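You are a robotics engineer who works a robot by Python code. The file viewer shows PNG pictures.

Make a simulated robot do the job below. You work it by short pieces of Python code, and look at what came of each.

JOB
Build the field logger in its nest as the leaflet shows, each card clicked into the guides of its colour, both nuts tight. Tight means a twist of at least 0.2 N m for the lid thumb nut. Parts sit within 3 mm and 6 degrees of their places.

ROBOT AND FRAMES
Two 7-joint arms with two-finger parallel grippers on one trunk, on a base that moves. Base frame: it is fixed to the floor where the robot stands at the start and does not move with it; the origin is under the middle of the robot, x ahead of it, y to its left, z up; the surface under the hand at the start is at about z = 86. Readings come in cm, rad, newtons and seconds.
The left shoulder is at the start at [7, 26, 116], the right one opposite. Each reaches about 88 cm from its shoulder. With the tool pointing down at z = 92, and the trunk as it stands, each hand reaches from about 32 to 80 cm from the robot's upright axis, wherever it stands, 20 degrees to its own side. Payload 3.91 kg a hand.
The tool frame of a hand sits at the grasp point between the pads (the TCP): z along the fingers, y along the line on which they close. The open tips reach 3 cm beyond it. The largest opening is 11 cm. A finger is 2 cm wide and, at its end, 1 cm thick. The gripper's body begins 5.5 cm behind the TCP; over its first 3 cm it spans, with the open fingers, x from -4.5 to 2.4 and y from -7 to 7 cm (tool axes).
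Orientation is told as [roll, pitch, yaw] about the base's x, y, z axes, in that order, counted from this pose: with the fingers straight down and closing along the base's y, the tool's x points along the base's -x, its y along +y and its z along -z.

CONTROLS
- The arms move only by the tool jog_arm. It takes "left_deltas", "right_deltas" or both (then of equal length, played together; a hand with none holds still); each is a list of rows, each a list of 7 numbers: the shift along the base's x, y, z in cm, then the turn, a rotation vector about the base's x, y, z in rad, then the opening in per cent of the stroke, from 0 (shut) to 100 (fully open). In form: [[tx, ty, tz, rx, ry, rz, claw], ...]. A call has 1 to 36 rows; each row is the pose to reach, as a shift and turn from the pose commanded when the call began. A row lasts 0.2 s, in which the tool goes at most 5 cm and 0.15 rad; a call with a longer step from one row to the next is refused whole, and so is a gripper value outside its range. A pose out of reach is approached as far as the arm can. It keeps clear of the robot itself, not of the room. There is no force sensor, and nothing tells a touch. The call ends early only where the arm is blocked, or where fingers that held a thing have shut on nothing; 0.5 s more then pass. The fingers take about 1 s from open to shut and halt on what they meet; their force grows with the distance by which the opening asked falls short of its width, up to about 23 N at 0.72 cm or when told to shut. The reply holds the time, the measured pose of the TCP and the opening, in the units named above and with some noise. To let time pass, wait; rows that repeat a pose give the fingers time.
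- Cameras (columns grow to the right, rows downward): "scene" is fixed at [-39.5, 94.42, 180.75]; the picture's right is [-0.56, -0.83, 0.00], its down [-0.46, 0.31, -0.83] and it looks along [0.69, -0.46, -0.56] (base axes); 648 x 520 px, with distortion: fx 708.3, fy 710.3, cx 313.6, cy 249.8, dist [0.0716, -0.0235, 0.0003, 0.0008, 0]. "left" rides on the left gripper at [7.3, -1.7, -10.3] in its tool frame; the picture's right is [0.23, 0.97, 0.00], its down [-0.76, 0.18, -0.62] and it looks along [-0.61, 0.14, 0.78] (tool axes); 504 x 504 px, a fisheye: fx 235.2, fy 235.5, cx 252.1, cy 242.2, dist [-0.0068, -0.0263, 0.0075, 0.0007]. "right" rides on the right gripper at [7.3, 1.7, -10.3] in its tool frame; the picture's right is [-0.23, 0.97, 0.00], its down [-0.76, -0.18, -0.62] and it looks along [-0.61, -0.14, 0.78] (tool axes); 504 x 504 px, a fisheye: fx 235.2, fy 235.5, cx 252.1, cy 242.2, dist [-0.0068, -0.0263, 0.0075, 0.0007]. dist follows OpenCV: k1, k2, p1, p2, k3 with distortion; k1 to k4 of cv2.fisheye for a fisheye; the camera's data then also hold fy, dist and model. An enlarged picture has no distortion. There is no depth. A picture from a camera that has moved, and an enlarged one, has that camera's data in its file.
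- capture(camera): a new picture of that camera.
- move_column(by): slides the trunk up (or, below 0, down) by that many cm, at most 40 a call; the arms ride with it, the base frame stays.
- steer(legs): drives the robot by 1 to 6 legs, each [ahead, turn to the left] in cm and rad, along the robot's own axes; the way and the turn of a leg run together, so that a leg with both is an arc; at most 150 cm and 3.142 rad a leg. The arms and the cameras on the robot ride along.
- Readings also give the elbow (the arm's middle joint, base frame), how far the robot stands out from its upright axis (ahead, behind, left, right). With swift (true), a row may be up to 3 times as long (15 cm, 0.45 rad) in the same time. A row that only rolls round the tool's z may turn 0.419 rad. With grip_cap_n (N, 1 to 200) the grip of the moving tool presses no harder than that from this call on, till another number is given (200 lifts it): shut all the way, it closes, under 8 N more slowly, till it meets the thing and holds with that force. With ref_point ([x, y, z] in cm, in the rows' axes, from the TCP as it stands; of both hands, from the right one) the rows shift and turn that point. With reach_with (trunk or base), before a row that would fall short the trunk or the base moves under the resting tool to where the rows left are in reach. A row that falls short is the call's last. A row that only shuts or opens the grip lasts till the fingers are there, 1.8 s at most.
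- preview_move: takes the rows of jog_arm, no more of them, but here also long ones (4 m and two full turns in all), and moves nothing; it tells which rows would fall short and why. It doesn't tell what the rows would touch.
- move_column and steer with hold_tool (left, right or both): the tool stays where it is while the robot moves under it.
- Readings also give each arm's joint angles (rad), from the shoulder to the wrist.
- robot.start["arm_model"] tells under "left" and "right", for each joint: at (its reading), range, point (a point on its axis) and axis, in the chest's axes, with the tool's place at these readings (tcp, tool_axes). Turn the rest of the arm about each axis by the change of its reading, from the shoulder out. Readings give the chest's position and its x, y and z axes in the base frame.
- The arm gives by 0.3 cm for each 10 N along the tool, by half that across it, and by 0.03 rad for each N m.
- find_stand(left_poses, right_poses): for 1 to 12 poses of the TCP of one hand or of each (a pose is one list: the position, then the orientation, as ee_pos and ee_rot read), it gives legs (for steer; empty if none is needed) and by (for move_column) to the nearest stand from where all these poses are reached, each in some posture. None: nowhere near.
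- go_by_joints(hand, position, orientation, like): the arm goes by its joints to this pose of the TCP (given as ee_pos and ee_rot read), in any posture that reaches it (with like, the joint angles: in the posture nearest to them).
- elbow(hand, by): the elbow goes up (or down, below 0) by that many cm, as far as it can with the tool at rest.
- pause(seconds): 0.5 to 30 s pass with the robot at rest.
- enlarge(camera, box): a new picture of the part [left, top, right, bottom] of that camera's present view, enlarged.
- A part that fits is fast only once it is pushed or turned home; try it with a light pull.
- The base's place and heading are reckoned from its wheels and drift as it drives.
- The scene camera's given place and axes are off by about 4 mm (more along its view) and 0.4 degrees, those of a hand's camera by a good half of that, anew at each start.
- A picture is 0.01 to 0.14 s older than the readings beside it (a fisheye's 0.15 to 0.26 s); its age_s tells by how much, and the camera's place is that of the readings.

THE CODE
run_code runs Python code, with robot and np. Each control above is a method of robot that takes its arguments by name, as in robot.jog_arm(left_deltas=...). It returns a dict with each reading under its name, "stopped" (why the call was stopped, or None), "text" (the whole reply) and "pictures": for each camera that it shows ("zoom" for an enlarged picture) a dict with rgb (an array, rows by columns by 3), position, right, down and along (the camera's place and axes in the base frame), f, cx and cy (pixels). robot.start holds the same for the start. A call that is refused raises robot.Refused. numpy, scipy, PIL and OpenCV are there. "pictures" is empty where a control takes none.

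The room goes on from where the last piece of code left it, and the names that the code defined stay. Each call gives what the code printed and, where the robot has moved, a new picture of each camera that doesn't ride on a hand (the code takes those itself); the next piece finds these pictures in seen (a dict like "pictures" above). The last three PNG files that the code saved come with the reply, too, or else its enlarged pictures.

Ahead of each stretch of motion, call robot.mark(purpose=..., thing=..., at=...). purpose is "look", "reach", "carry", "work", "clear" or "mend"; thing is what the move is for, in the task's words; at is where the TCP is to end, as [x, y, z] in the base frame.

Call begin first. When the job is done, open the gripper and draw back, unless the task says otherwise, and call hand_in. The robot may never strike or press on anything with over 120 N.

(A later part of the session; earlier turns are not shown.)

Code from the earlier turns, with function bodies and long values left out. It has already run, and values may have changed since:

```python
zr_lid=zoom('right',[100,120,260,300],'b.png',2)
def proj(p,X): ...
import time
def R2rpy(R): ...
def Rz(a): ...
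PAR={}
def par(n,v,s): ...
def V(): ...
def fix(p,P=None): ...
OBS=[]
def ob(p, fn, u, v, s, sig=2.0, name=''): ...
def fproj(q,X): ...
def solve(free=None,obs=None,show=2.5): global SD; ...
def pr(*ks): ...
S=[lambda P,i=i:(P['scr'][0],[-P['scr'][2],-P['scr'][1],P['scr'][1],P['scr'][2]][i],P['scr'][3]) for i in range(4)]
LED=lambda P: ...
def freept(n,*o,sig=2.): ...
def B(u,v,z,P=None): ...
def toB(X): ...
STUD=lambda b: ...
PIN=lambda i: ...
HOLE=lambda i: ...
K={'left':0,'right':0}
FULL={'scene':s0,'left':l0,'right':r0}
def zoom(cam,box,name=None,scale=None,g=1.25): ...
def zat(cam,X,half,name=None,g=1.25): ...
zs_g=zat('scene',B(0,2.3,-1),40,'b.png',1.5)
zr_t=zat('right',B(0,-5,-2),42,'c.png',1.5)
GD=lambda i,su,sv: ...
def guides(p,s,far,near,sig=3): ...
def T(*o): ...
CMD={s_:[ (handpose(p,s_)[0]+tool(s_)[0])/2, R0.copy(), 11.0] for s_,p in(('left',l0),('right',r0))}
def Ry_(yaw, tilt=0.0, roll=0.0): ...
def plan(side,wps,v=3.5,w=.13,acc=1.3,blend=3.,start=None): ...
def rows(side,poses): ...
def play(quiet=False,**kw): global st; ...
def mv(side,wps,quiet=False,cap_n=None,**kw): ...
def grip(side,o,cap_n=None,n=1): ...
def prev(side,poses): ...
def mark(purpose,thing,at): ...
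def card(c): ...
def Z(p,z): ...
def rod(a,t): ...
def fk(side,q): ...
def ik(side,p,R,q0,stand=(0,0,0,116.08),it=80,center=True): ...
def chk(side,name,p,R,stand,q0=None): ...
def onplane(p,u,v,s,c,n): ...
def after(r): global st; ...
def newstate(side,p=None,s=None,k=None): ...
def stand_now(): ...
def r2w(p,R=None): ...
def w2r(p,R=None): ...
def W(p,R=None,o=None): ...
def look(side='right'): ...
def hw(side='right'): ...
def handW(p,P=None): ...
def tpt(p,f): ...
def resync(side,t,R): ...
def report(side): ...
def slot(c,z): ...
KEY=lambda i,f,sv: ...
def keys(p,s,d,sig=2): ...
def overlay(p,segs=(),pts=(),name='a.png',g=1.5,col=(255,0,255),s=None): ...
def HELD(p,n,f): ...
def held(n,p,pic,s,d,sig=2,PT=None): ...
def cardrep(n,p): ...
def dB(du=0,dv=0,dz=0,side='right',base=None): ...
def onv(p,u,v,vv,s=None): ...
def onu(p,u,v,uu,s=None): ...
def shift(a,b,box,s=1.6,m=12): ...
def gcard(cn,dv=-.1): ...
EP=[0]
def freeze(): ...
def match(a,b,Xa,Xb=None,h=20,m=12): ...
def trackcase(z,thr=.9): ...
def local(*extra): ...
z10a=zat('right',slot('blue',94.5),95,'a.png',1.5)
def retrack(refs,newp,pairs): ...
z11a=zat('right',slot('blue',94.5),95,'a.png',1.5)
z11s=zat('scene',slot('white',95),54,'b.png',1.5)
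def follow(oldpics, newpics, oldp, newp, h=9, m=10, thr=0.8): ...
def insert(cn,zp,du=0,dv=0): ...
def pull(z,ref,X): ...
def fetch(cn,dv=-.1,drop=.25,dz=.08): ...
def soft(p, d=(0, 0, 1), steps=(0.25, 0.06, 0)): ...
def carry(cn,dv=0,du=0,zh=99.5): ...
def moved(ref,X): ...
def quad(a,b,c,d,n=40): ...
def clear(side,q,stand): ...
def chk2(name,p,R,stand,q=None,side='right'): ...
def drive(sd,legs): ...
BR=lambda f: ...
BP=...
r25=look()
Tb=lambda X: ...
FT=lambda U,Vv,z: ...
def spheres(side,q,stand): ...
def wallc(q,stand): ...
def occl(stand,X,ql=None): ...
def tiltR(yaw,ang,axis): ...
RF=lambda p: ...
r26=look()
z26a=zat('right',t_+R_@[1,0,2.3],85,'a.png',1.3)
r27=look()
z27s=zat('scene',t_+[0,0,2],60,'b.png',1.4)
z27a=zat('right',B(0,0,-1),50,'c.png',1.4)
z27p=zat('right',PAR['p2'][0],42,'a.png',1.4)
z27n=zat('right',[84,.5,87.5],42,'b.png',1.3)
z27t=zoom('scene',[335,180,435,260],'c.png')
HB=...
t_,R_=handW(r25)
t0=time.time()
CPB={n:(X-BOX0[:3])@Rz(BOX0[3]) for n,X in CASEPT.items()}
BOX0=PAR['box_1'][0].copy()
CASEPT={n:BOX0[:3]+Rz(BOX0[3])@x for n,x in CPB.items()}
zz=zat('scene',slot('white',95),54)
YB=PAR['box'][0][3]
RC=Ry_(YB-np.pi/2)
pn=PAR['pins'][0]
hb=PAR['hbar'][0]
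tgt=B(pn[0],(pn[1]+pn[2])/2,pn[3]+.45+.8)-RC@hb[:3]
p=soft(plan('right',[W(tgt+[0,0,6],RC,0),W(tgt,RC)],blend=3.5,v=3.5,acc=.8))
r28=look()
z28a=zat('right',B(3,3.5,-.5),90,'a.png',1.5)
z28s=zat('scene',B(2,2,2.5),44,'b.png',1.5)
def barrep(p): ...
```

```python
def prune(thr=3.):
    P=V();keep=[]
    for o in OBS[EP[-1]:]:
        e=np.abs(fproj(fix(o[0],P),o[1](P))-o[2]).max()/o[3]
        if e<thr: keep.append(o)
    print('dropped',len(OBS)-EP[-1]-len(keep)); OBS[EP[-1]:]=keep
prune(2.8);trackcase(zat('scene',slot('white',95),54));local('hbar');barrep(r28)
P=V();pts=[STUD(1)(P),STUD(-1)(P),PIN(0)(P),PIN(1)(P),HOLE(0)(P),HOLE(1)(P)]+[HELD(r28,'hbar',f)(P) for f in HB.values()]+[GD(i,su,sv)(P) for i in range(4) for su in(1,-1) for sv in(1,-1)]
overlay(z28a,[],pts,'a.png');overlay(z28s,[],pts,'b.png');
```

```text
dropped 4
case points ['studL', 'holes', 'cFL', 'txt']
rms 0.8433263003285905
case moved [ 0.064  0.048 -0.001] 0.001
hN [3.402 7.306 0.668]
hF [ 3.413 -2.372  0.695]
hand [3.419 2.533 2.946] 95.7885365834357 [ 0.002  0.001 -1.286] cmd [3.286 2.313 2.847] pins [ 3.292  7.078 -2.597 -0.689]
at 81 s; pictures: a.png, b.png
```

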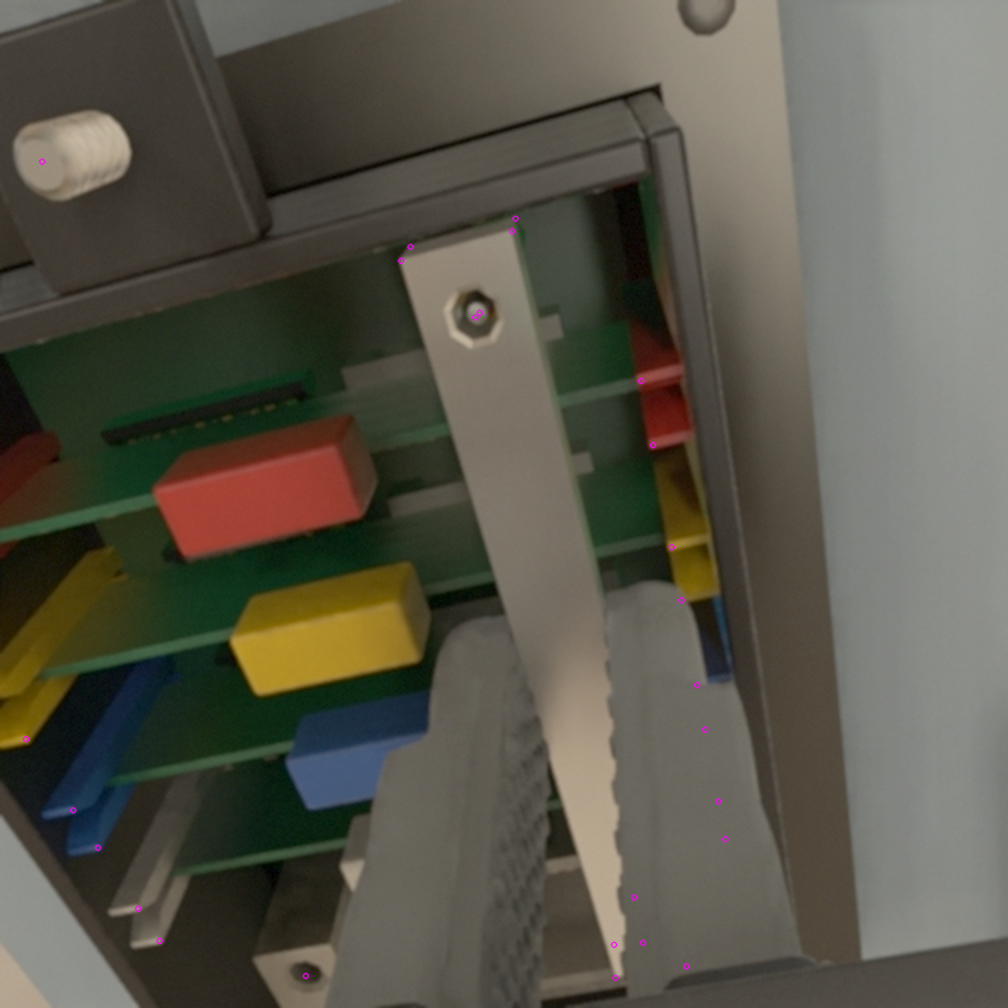

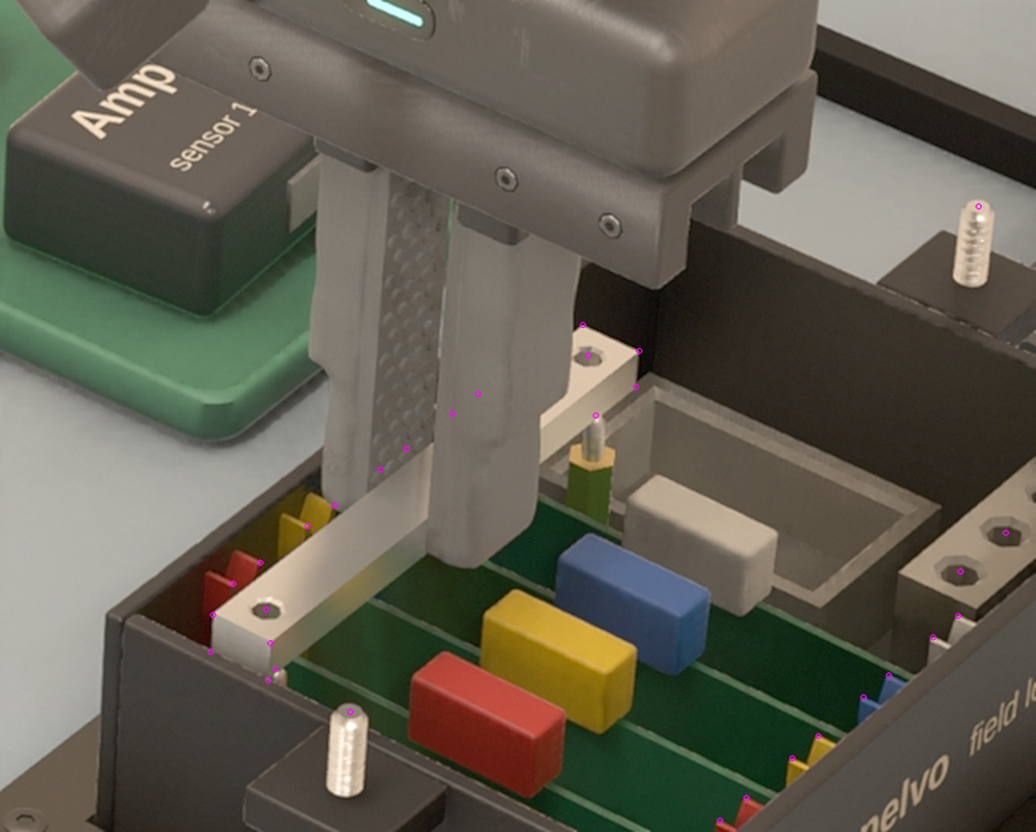

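```python
c=CMD['right'];play(right=[(dB(*d),c[1],0) for d in[(-.07,-.14,-.03),(-.11,-.22,-.15),(-.11,-.22,-.35),(-.11,-.22,-.6),(-.11,-.22,-.9),(-.11,-.22,-1.15),(-.11,-.22,-1.3)]])
r29=look(); z29a=zat('right',B(3,3.5,-1.5),90,'a.png',1.5); z29s=zat('scene',B(2,2,2.5),44,'b.png',1.5)
```

```text
right t=82.9 pos [50.41 16.81 94.36] box [3.297 1.957 1.521] err [ 0.155 -0.095 -0.026] rerr [0.002, -0.0017, 0.0049] open 1.12 q [1.449, 1.004, -2.173, 2.15, -0.983, -0.422, -1.728] elb [58.33, -1.81, 133.52] chest 137.97
at 83 s; pictures: scene, a.png, b.png
```

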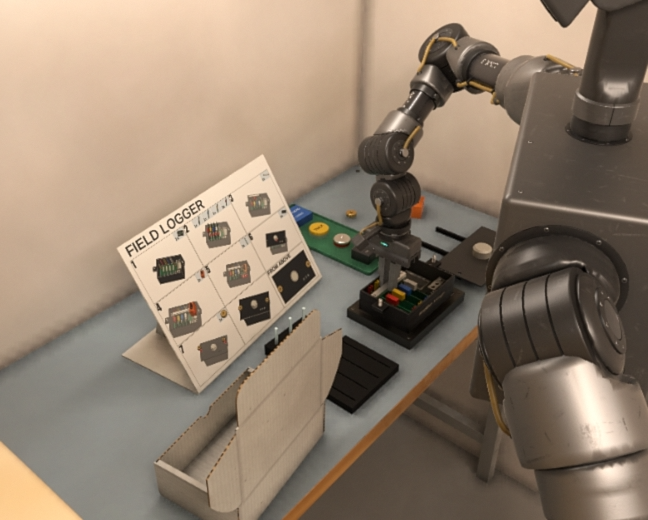

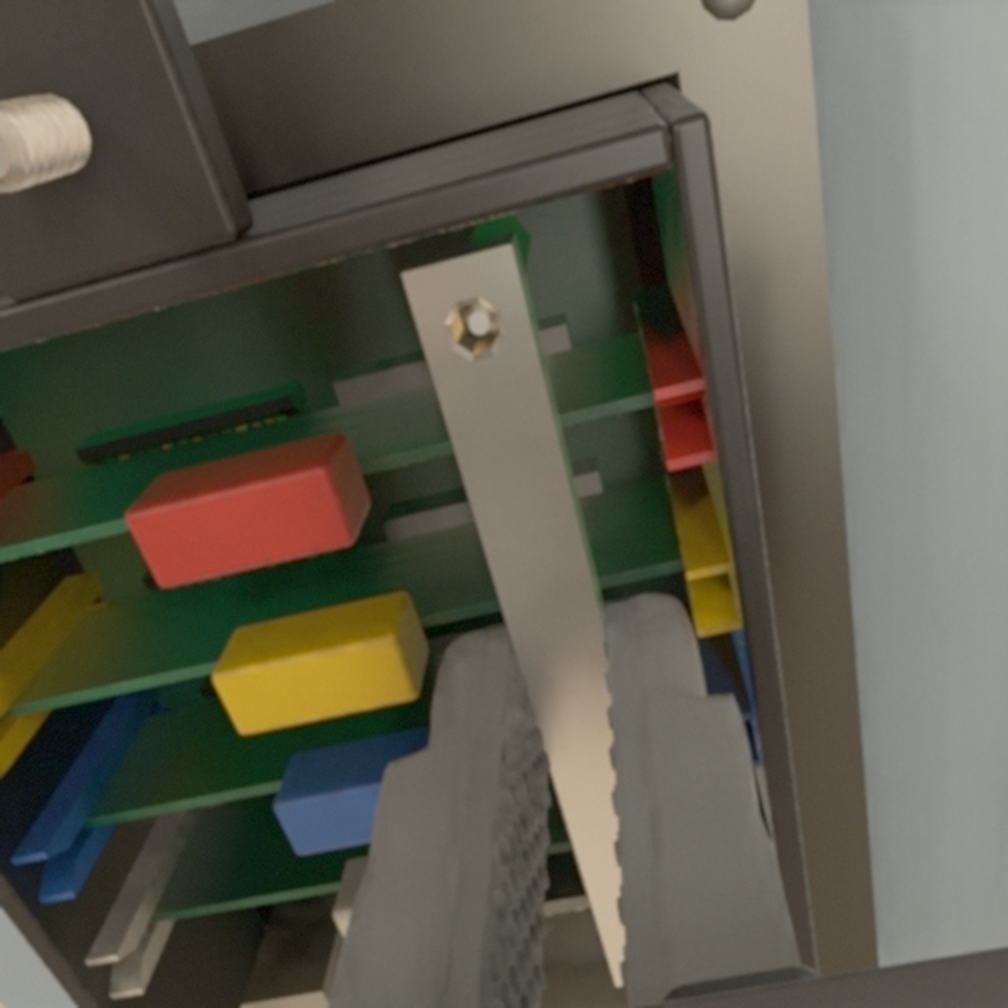

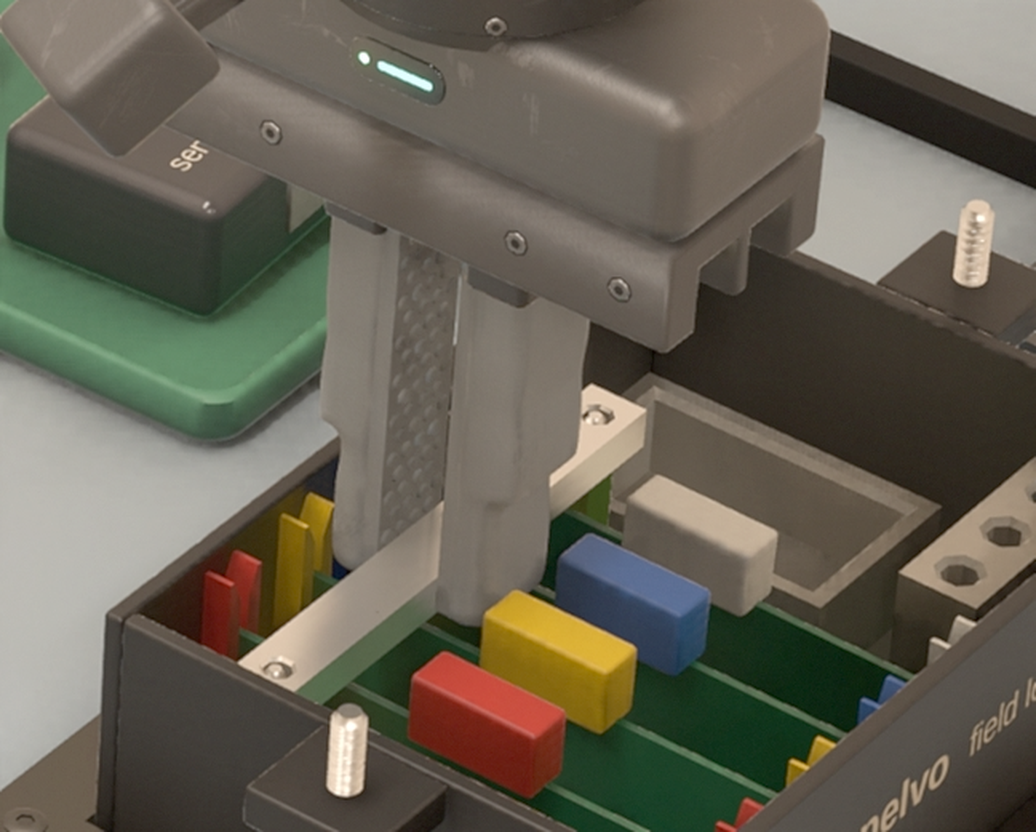

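```python
mark('work','retaining bar',tgt-[0,0,1.5])
c=CMD['right'];play(right=[(dB(0,.03,d),c[1],0) for d in(-.25,-.55,-.75,-.78)])
r30=look(); z30s=zat('scene',B(2,2,2.5),44,'a.png',1.5)
for X in (B(3.3,-3.,-.8),B(3.3,7.4,-.8),tpt(r30,S[1])(V())):
    uv,mx=match(z29s,z30s,X,h=10);print(uv-proj(fix(z30s),X)[0],mx)
z30b=zat('scene',[75,-14,89],22,'b.png',1.4)
zoom('scene',[185,292,217,322],'c.png');
```

```text
right t=84.0 pos [50.3  16.87 94.16] box [3.209 2.046 1.321] err [ 0.054 -0.064  0.554] rerr [0.0015, -0.007, 0.0039] open 1.12 q [1.442, 1.002, -2.169, 2.145, -0.981, -0.429, -1.73] elb [58.47, -1.67, 133.6] chest 137.98
[0.603 2.691] 0.775638222694397
[0.27  0.017] 0.8832001686096191
[1.146 4.598] 0.9251473546028137
at 84 s; pictures: scene, a.png, b.png, c.png
```

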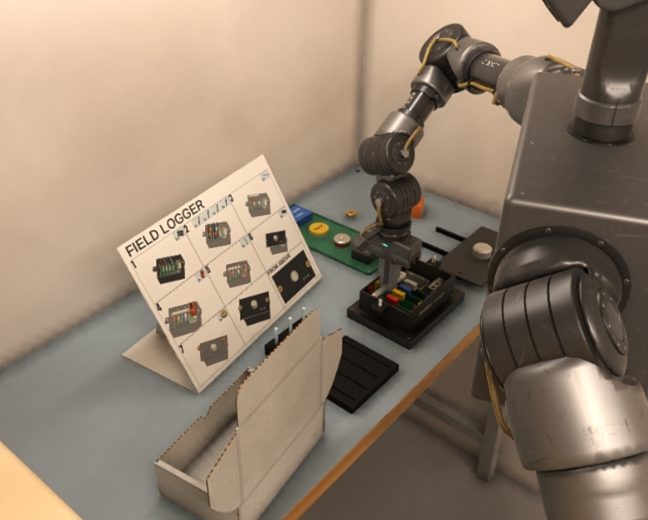

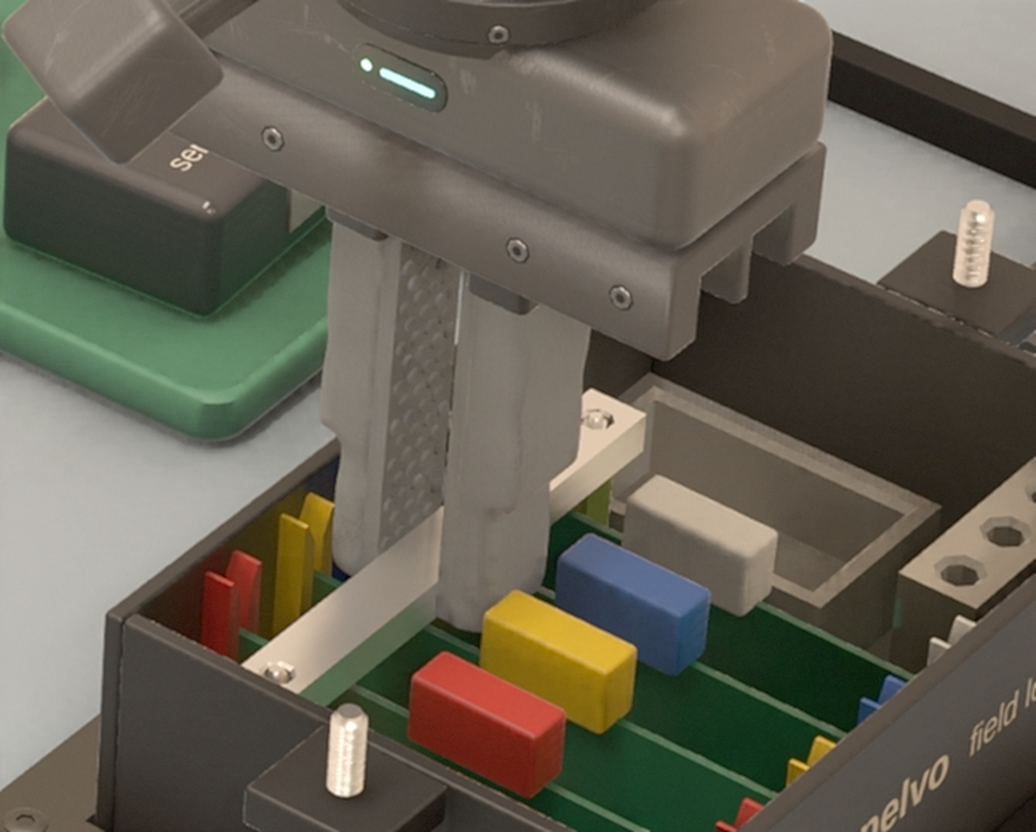

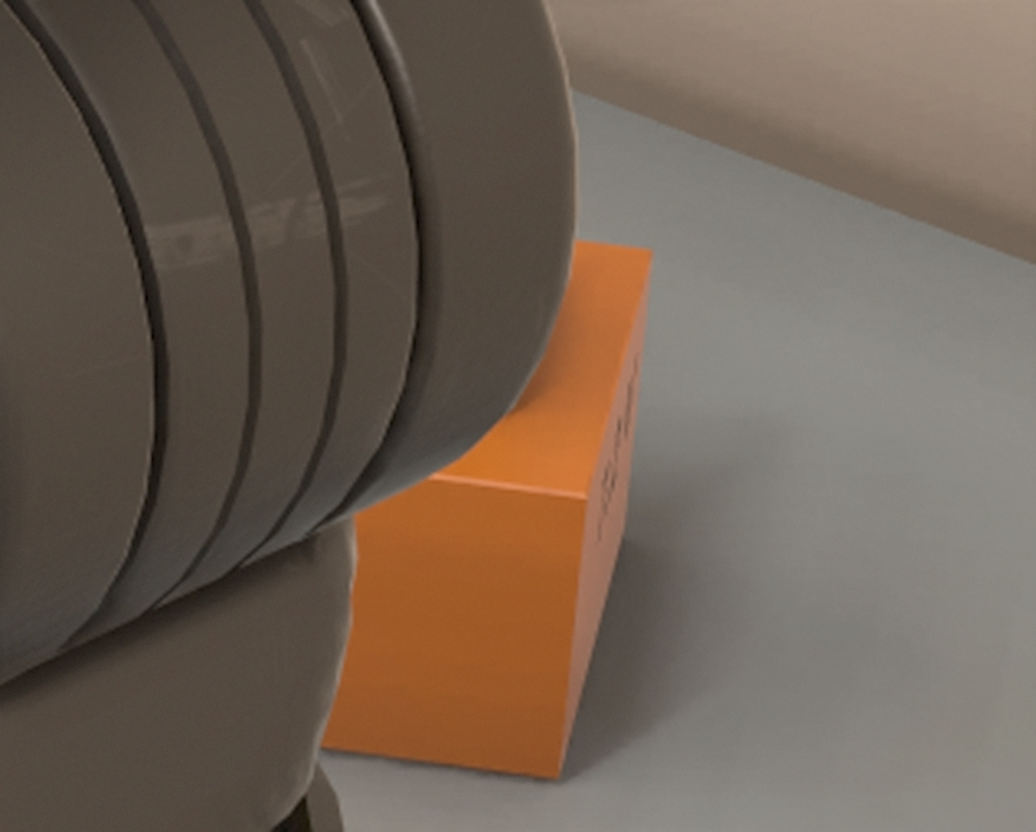

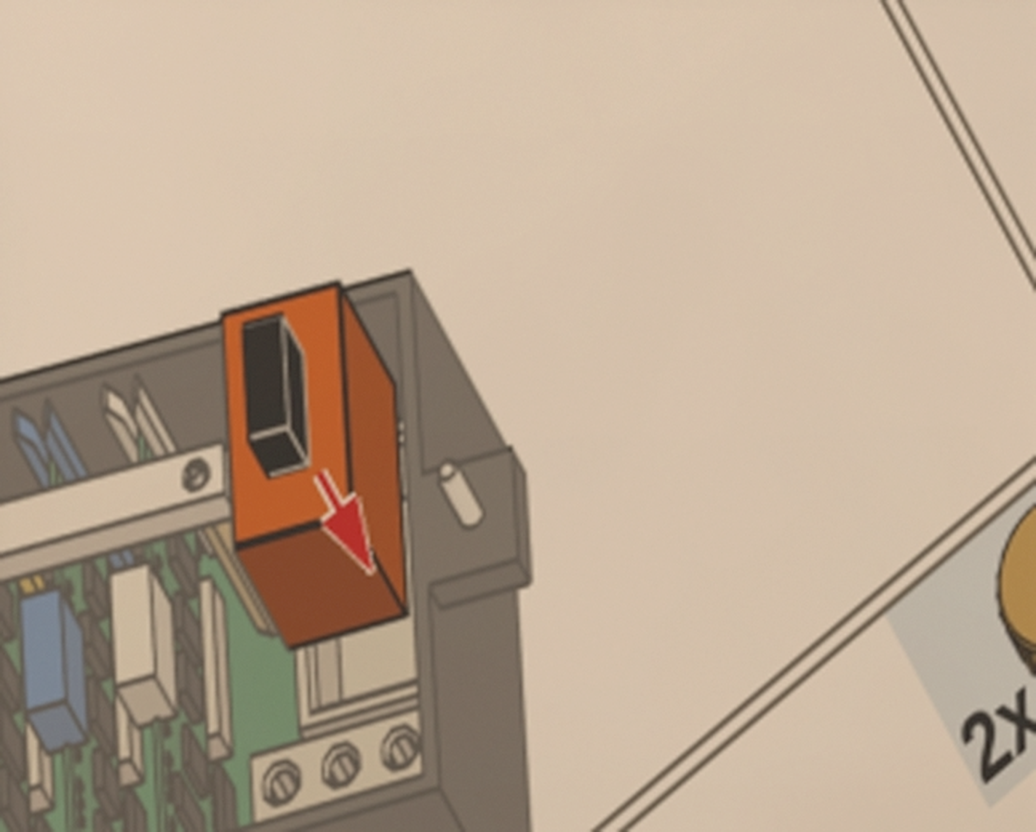

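```python
print('bar top',onu(z30s,647,414,3.29-.6),onu(z30s,645,446,3.29-.6))
freeze()
par('bat',[75,-14,90,-.95],np.array([5,5,2,.5]));par('batd',[2.7,1.5,3.6,1.3,.47,1.2],np.array([.5,.3,1,.3,.2,.3]));par('tab',[85.97],.08)
BT=dict(NL=(-1,1,0),NR=(-1,-1,0),FL=(1,1,0),FR=(1,-1,0),NLb=(-1,1,-1),NRb=(-1,-1,-1),FLb=(1,1,-1),FRb=(1,-1,-1))
def batloc(k):
    if k[0]=='t': s=np.array(BT[k[1:]]);return lambda P:P['batd'][3:]*(s+[0,0,1])
    s=np.array(BT[k]);return lambda P:P['batd'][:3]*s
BATW=lambda k:(lambda P,f=batloc(k):np.array([P['bat'][0],P['bat'][1],P['tab'][0]+P['batd'][2]])+Rz(P['bat'][3])@f(P))
for k,uv in dict(NL=(777,264),NR=(898,279),FL=(808,158),FR=(929,173),NLb=(767,388),NRb=(888,403),tNL=(832,195),tNR=(870,199),tFL=(847,145),tFR=(884,150),tNLb=(829,238),tNRb=(866,242)).items(): ob(z27t,BATW(k),*uv,1.6,1.5,k)
ob(z27n,BATW('NLb'),37,744,2);ob(zr_lid,BATW('NRb'),747,802,2);ob(zr_lid,BATW('NLb'),794,823,2)
solve(free={'bat','batd','tab'},obs=OBS[EP[-1]:]);pr('bat','batd','tab');print(Tb(Z(PAR['bat'][0],0)))
for n,a,b in [('trayNL',(780,389),(499,441)),('trayNR',(914,277),(267,570)),('trayFL',(454,236),(648,799)),('trayFR',(593,128),(428,908)),('inNL',(779,371),(486,471)),('inNR',(882,279),(298,577)),('floorFR',(598,243),(427,823))]:
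    X,e=T((zs_g,*a,1.6),(zr_t,*b,2));print(n,(X-BOX0[:3])@Rz(BOX0[3]),e)
```

```text
bar top [ 2.69  -3.36  -0.808] [ 2.69  -3.392 -1.536]
rms 0.7958008525976318
bat [75.7941, -13.9849, 90.0, -0.8468] +- [0.0813, 0.0768, 2.0, 0.0055]
batd [2.6421, 1.4725, 3.5052, 1.2064, 0.4523, 1.2599] +- [0.0386, 0.0154, 0.0404, 0.033, 0.015, 0.029]
tab [85.9933] +- [0.0649]
[ 68.981 -34.379   0.   ]
trayNL [-0.974 -3.813 -3.615] [0.007, 0.007]
trayNR [-1.025 -7.756 -3.584] [0.012, 0.012]
trayFL [ 5.411 -3.794 -3.583] [0.015, 0.015]
trayFR [ 5.374 -7.833 -3.594] [0.003, 0.003]
inNL [-0.705 -4.162 -3.575] [0.024, 0.024]
inNR [-0.672 -7.369 -3.584] [0.029, 0.029]
floorFR [ 4.741 -7.32  -5.416] [0.017, 0.017]
at 84 s; pictures: none, as the robot has not moved
```

```python
bt=PAR['bat'][0]; btop=np.array([bt[0],bt[1],PAR['tab'][0][0]+PAR['batd'][0][2]]); RBt=Ry_(bt[3]-np.pi/2)
c=CMD['right']; s=dB(-.04,0,.6)
OFF=Rz(YB)@np.array([.1,.15,.05])   # the hand stands this far from its aim
p=[(s,c[1],0),(s,c[1],1.5)]+soft(plan('right',[(s+[0,0,2.6],None,1.5),(Z(s,100),None,4.2),W(Z(btop,100)-OFF,RBt),W(Z(btop,94.6)-OFF,RBt)],blend=[0,2,2.7],v=3.5,acc=.9,start=(s,c[1],1.5)))
prev('right',p+[W(Z(btop,92.5),RBt,0),W(Z(btop,102),RBt,0),W(B(2.2,-5.8,9),RC,0),W(B(2.2,-5.8,1),RC,0)])
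mark('reach','battery',Z(btop,92.6))
play(right=p)
r31=look(); z31a=zat('right',btop,75,'a.png',1.3); z31s=zat('scene',Z(btop,95),50,'b.png',1.4); z31c=zat('scene',slot('white',95),54,'c.png',1.5)
```

```text
every row is in reach
right t=88.7 pos [ 76.61 -13.46  94.55] box [ 19.804 -34.515   1.735] err [ 0.204 -0.288  0.027] rerr [0.0026, 0.0038, 0.002] open 4.23 q [1.311, 1.222, -2.126, 0.801, -0.881, 0.454, -1.868] elb [54.97, -9.43, 132.82] chest 137.91
at 89 s; pictures: scene, a.png, b.png, c.png
```

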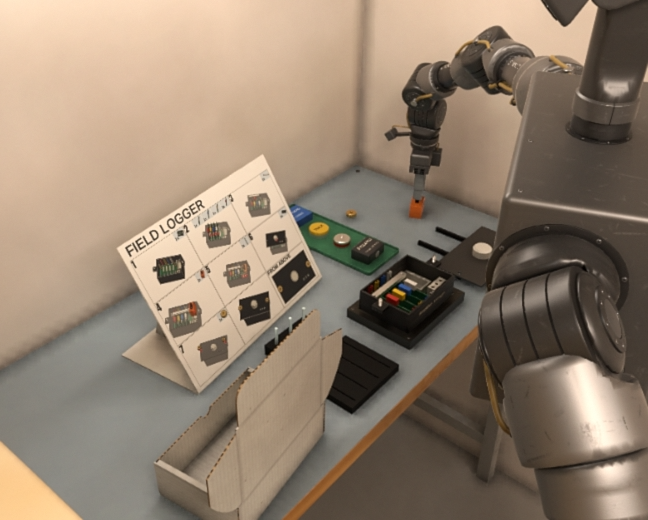

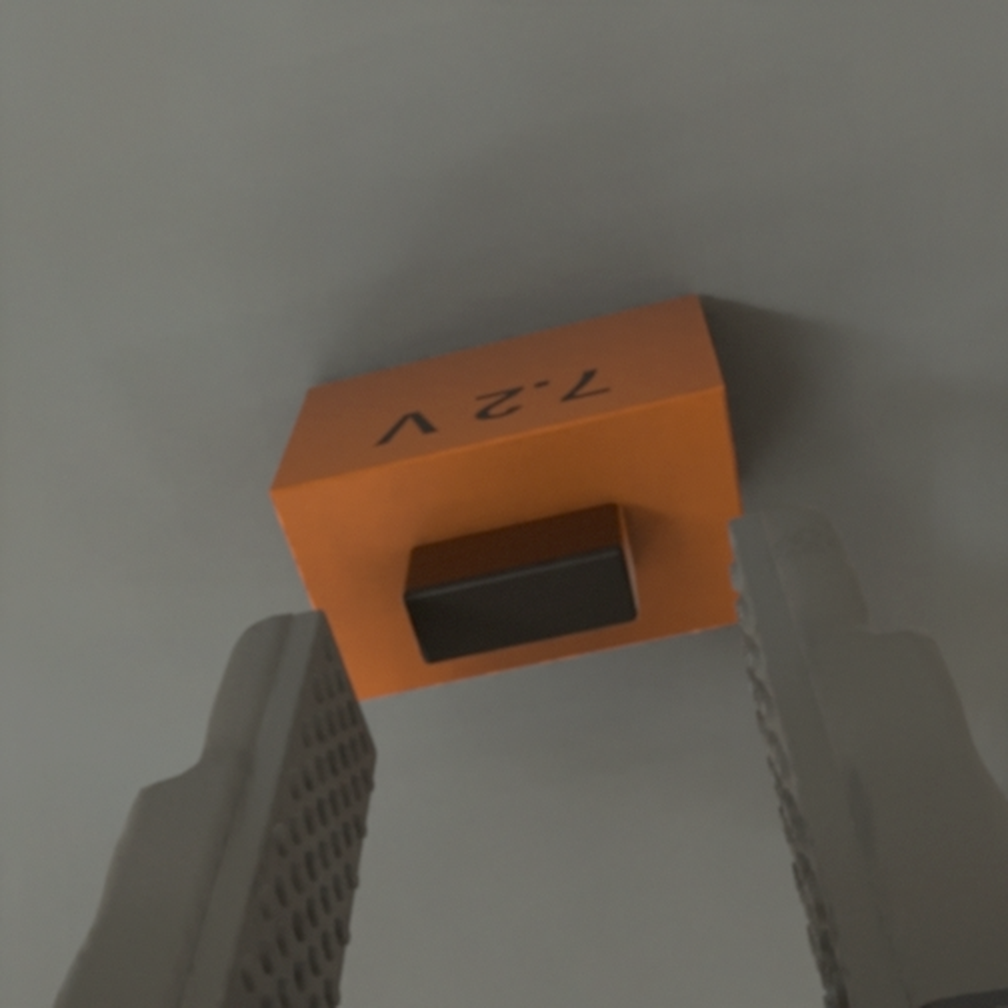

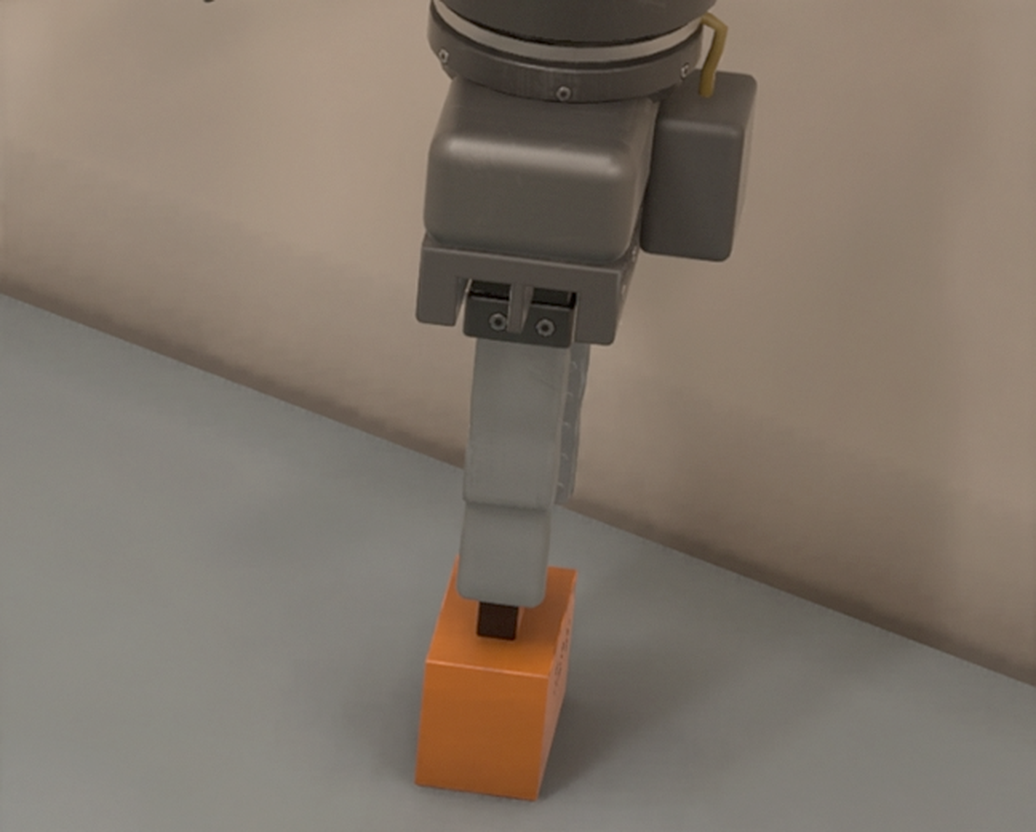

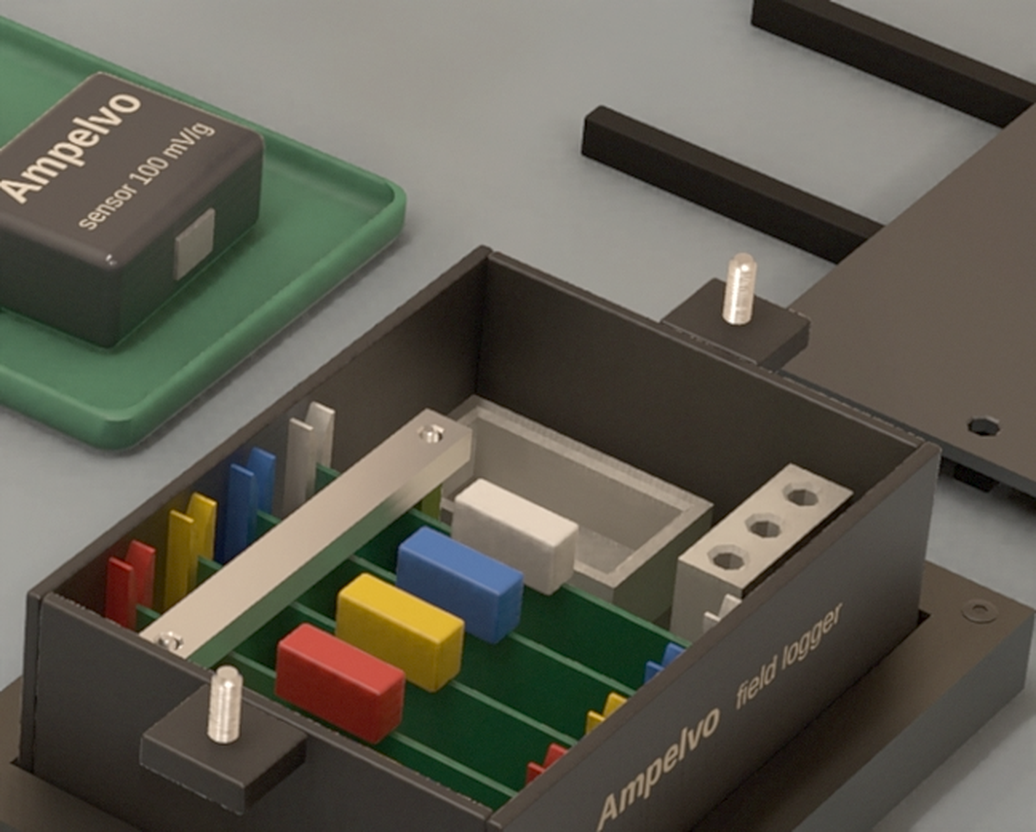

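```python
for k,uv in dict(NL=(271,491),FL=(724,385),NLb=(308,388),FLb=(697,294),NR=(361,700),tNL=(404,595),tFL=(626,545),tNR=(427,664),tFR=(638,618),tNLb=(413,548),tFLb=(620,502)).items(): ob(z31a,BATW(k),*uv,2,2,k)
trackcase(z31c)
solve(free={'bat','batd','tab','box','n_right%d'%K['right']},obs=OBS[EP[-1]:]);pr('bat','batd','tab','n_right%d'%K['right'])
bt=PAR['bat'][0]; btop=np.array([bt[0],bt[1],PAR['tab'][0][0]+PAR['batd'][0][2]]); RBt=Ry_(bt[3]-np.pi/2)
t_,R_=handW(r31);d=R_.T@(btop-t_);print('battery top in tool',d,R2rpy(R_),bt[3]-np.pi/2)
def goal(t,R,side='right'):
    # aim that brings the hand, as last seen, to the pose t,R of the start frame
    t0,R0_=handW(FULL[side]); a,Ra=w2r(t0,R0_); b,Rb=w2r(t,R); return CMD[side][0]+b-a,Rb@Ra.T@CMD[side][1]
if np.hypot(d[0],d[1])<.7:
    p=plan('right',[goal(btop+[0,0,3.1],RBt)],v=1.0,acc=.35); p.append((p[-1][0],p[-1][1],0))
    play(right=p)
    r32=look(); z32a=zat('right',btop,80,'a.png',1.3)
```

```text
case points ['studL', 'studR', 'gRed', 'gYel', 'holes', 'cFL', 'txt']
rms 0.9396234572077602
  big right 36 NR [-4.155  0.939]
bat [75.8764, -14.0631, 90.0, -0.841] +- [0.0387, 0.0374, 2.0, 0.0032]
batd [2.6803, 1.4874, 3.4801, 1.2703, 0.45, 1.2559] +- [0.0148, 0.0115, 0.0312, 0.0106, 0.0094, 0.0238]
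tab [85.9615] +- [0.0395]
n_right36 [-0.0695, -0.014, 0.0281, 0.0002, -0.0011, 0.0001] +- [0.0484, 0.0382, 0.056, 0.0007, 0.0007, 0.0007]
battery top in tool [ 0.056 -0.208  5.017] [-0.005 -0.002 -2.416] -2.411843038232055
right t=90.7 pos [ 76.4  -13.03  92.62] box [ 19.759 -34.01   -0.195] err [ 0.116 -0.063  0.013] rerr [0.0019, 0.0029, 0.0039] open 2.52 q [1.244, 1.199, -2.11, 0.787, -0.824, 0.456, -1.84] elb [55.29, -9.0, 131.2] chest 137.91
at 91 s; pictures: scene, a.png
```

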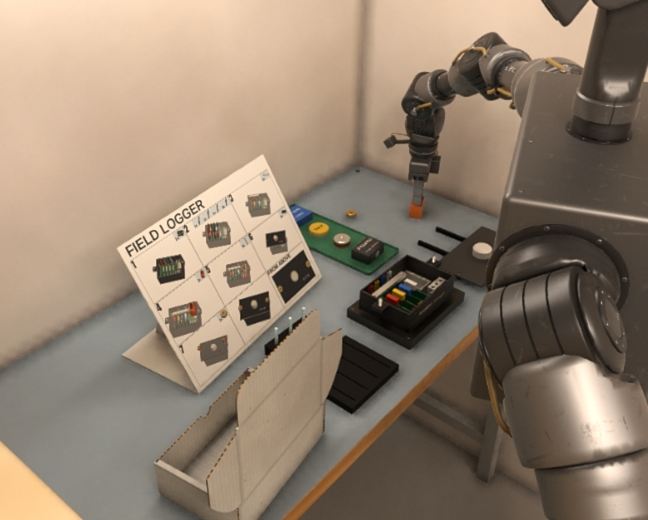

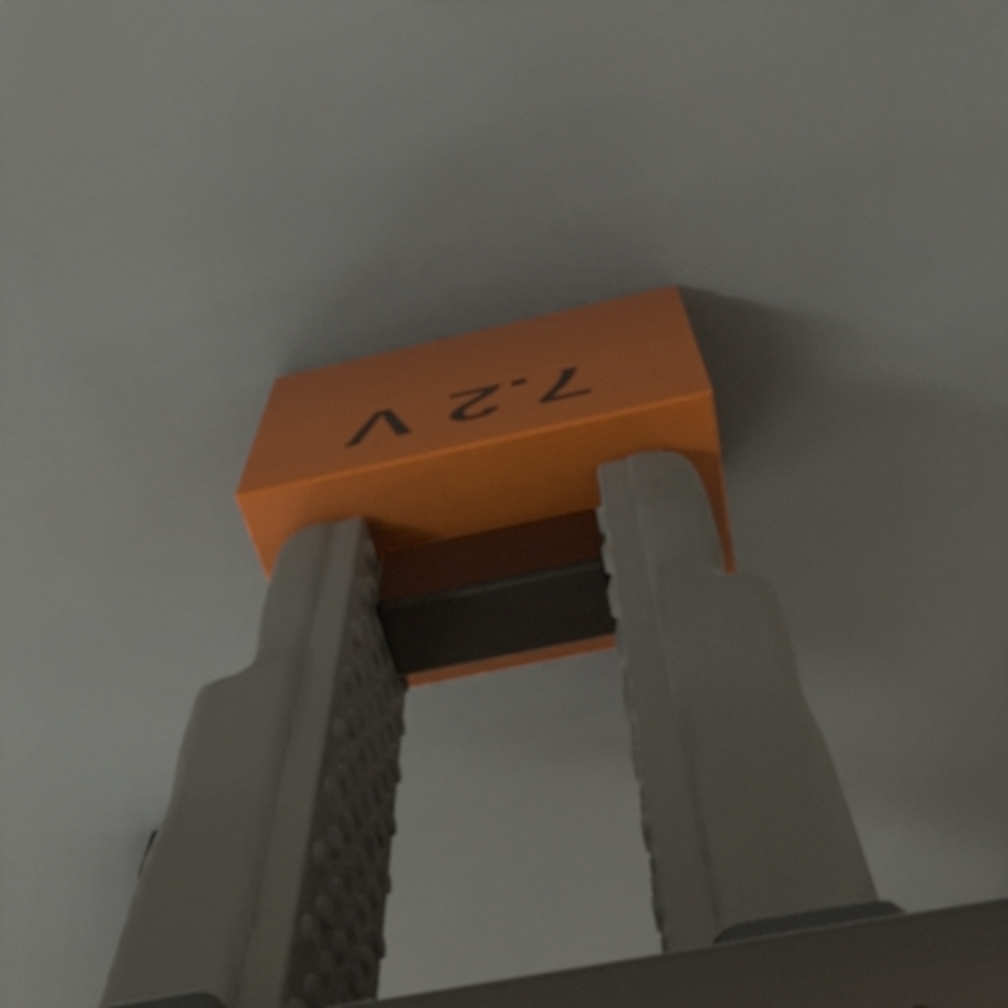

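```python
freeze()
YB=PAR['box'][0][3]; RC=Ry_(YB-np.pi/2); tr=B(2.2,-5.8,0)-OFF
p=soft(plan('right',[W(Z(btop,99),RBt,0),W(Z(B(5,-10,0),102),Ry_(YB-np.pi/2-.12)),W(Z(tr,102),RC),W(Z(tr,96.5),RC)],blend=[4,3,1.8],v=3.0,acc=.5))
mark('carry','battery',Z(tr,94))
play(right=p)
r33=look(); z33a=zat('right',B(1,-4,-1),85,'a.png',1.5); z33s=zat('scene',B(1.5,-5,3),44,'b.png',1.5)
```

```text
right t=95.5 pos [51.57  8.69 96.56] box [ 2.108 -6.138  3.726] err [ 0.061 -0.178  0.068] rerr [0.0014, 0.0002, 0.0022] open 2.52 q [1.468, 1.295, -2.136, 2.197, -1.018, -0.394, -1.965] elb [54.36, -11.49, 134.8] chest 137.89
at 96 s; pictures: scene, a.png, b.png
```

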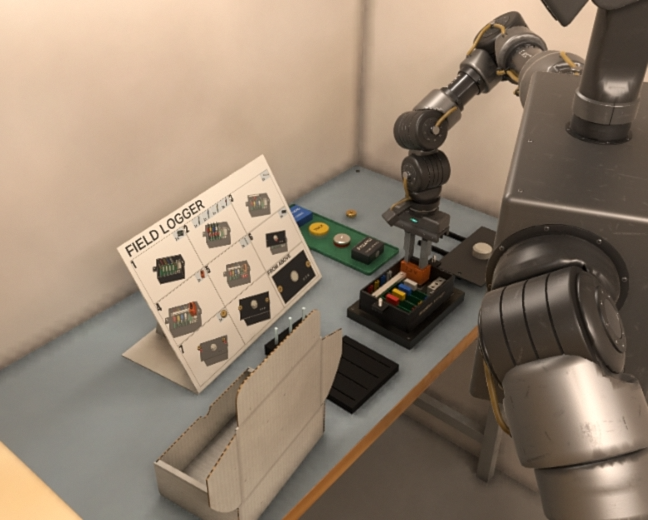

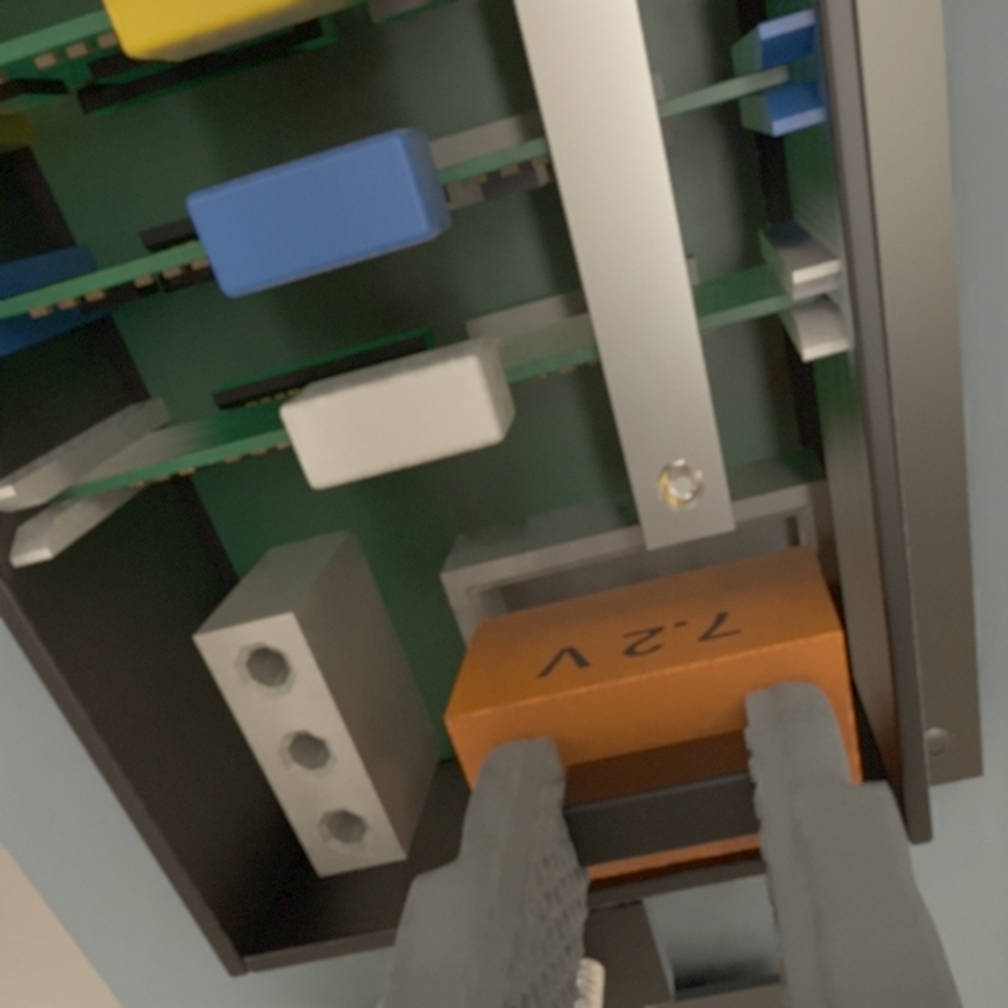

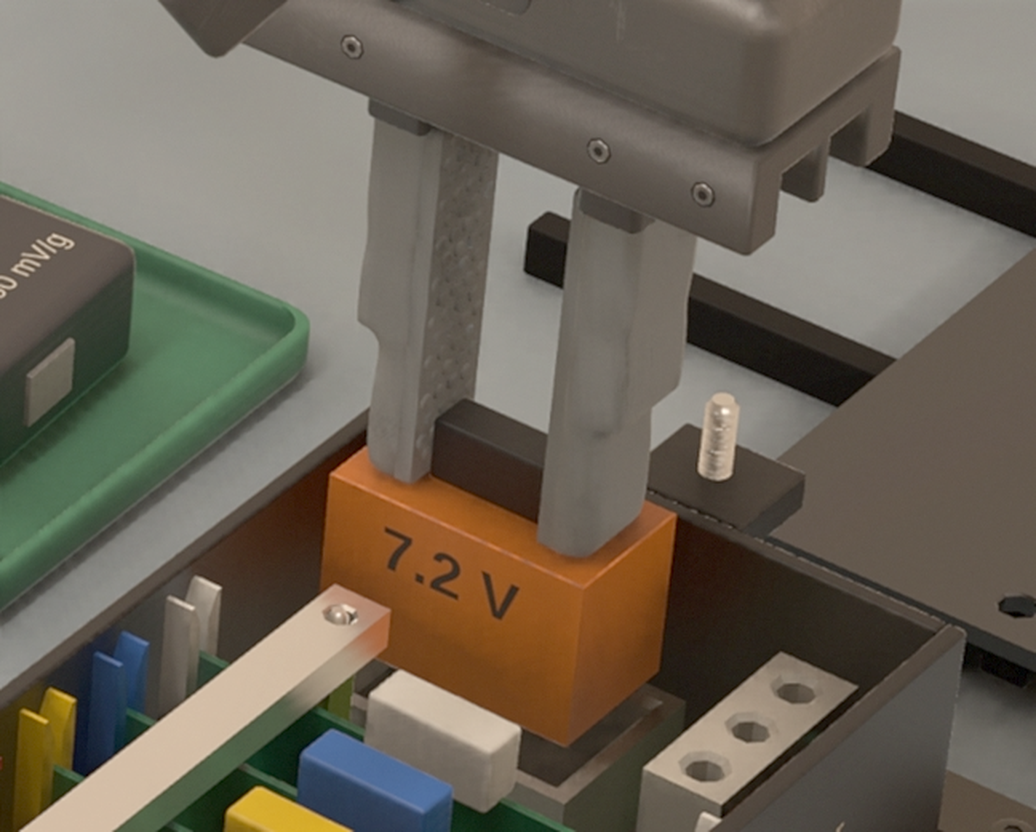

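```python
HBT={k:(lambda f:(lambda P:f(P)[[1,0,2]]*[1,1,-1]))(batloc(k)) for k in BT}
par('hbat',[0,0,3.1,0,0,0],np.array([.15,.03,.1,.01,.02,.01]))
trackcase(zat('scene',slot('white',95),54))
for f,uv in [(S[0],(703,193)),(S[1],(598,149)),(S[2],(351,46))]: ob(z33s,tpt(r33,f),*uv,1.6,2,'tool')
held('hbat',r33,z33s,1.6,dict(NL=(583,586),NR=(677,516),FL=(330,474),NLb=(565,746),NRb=(659,672)),PT=HBT)
held('hbat',r33,z33a,2,dict(NL=(444,717),FL=(841,629),NLb=(481,619),FLb=(807,546)),PT=HBT)
for i,uv in enumerate([(264,668),(305,751),(341,827)]): ob(z33a,HOLE(i),*uv,2)
ob(z33a,PIN(1),684,486,2);ob(z33a,lambda P:B(-1.0,-3.8,-3.6,P),439,573,2)
guides(z33a,2,[None]*4+[(763,32),(775,135),(794,279),(805,358)],[None]*6+[(19,492),(50,556)],3)
keys(z33a,2,{3:[(468,323),None,(695,257),None]},3)
local('hbat');pr('hbat');P=V()
for k in('NLb','NRb','FLb','FRb','NL','FR'): print(k,toB(HELD(r33,'hbat',HBT[k])(P)))
t_,R_=handW(r33);print('hand',toB(t_),'cmd',toB(r2w(CMD['right'][0])[0]))
```

```text
case points ['studL', 'gRed', 'gYel', 'holes', 'cFL', 'txt']
rms 1.1362831848543076
  big scene None tool [-2.663 -0.989]
  big right 38 g1_5 [ 1.048 -2.688]
  big right 38 g-1_6 [-2.899 -1.043]
case moved [ 0.052  0.031 -0.001] -0.0013
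hbat [-0.0416, -0.032, 3.1246, 0.0034, -0.0029, 0.0067] +- [0.0236, 0.0158, 0.0342, 0.0056, 0.0066, 0.0052]
NLb [-0.493 -4.464 -2.955]
NRb [-0.505 -7.439 -2.952]
FLb [ 4.868 -4.486 -2.972]
FRb [ 4.855 -7.461 -2.968]
NL [-0.482 -4.459  0.525]
FR [ 4.866 -7.456  0.512]
hand [ 2.223 -5.921  3.643] cmd [ 2.117 -5.946  3.658]
at 96 s; pictures: 264_zoom.png
```

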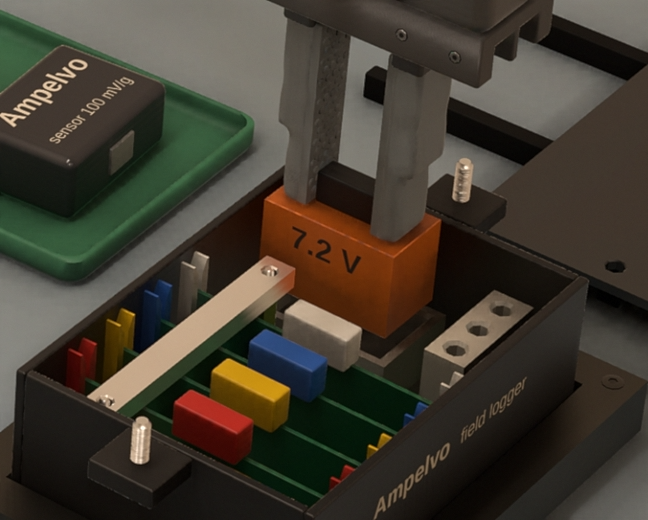

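```python
mark('work','battery',Z(tr,94))
c=CMD['right'];play(right=[(dB(*d),c[1],0) for d in[(.01,.11,-.04),(.02,.16,-.2),(.02,.16,-.5),(.02,.16,-.9),(.02,.16,-1.4),(.02,.16,-1.95),(.02,.16,-2.4),(.02,.16,-2.75),(.02,.16,-3.0),(.02,.16,-3.08)]])
r34=look(); z34a=zat('right',B(1,-4,-2),85,'a.png',1.5); z34s=zat('scene',slot('white',95),54,'b.png',1.5)
```

```text
right t=97.8 pos [51.61  8.84 93.85] box [ 2.206 -6.002  1.016] err [ 0.128 -0.188  0.438] rerr [0.0001, -0.0023, 0.0032] open 2.52 q [1.391, 1.257, -2.14, 2.133, -0.937, -0.417, -2.011] elb [55.0, -10.5, 133.75] chest 137.91
at 98 s; pictures: scene, a.png, b.png
```

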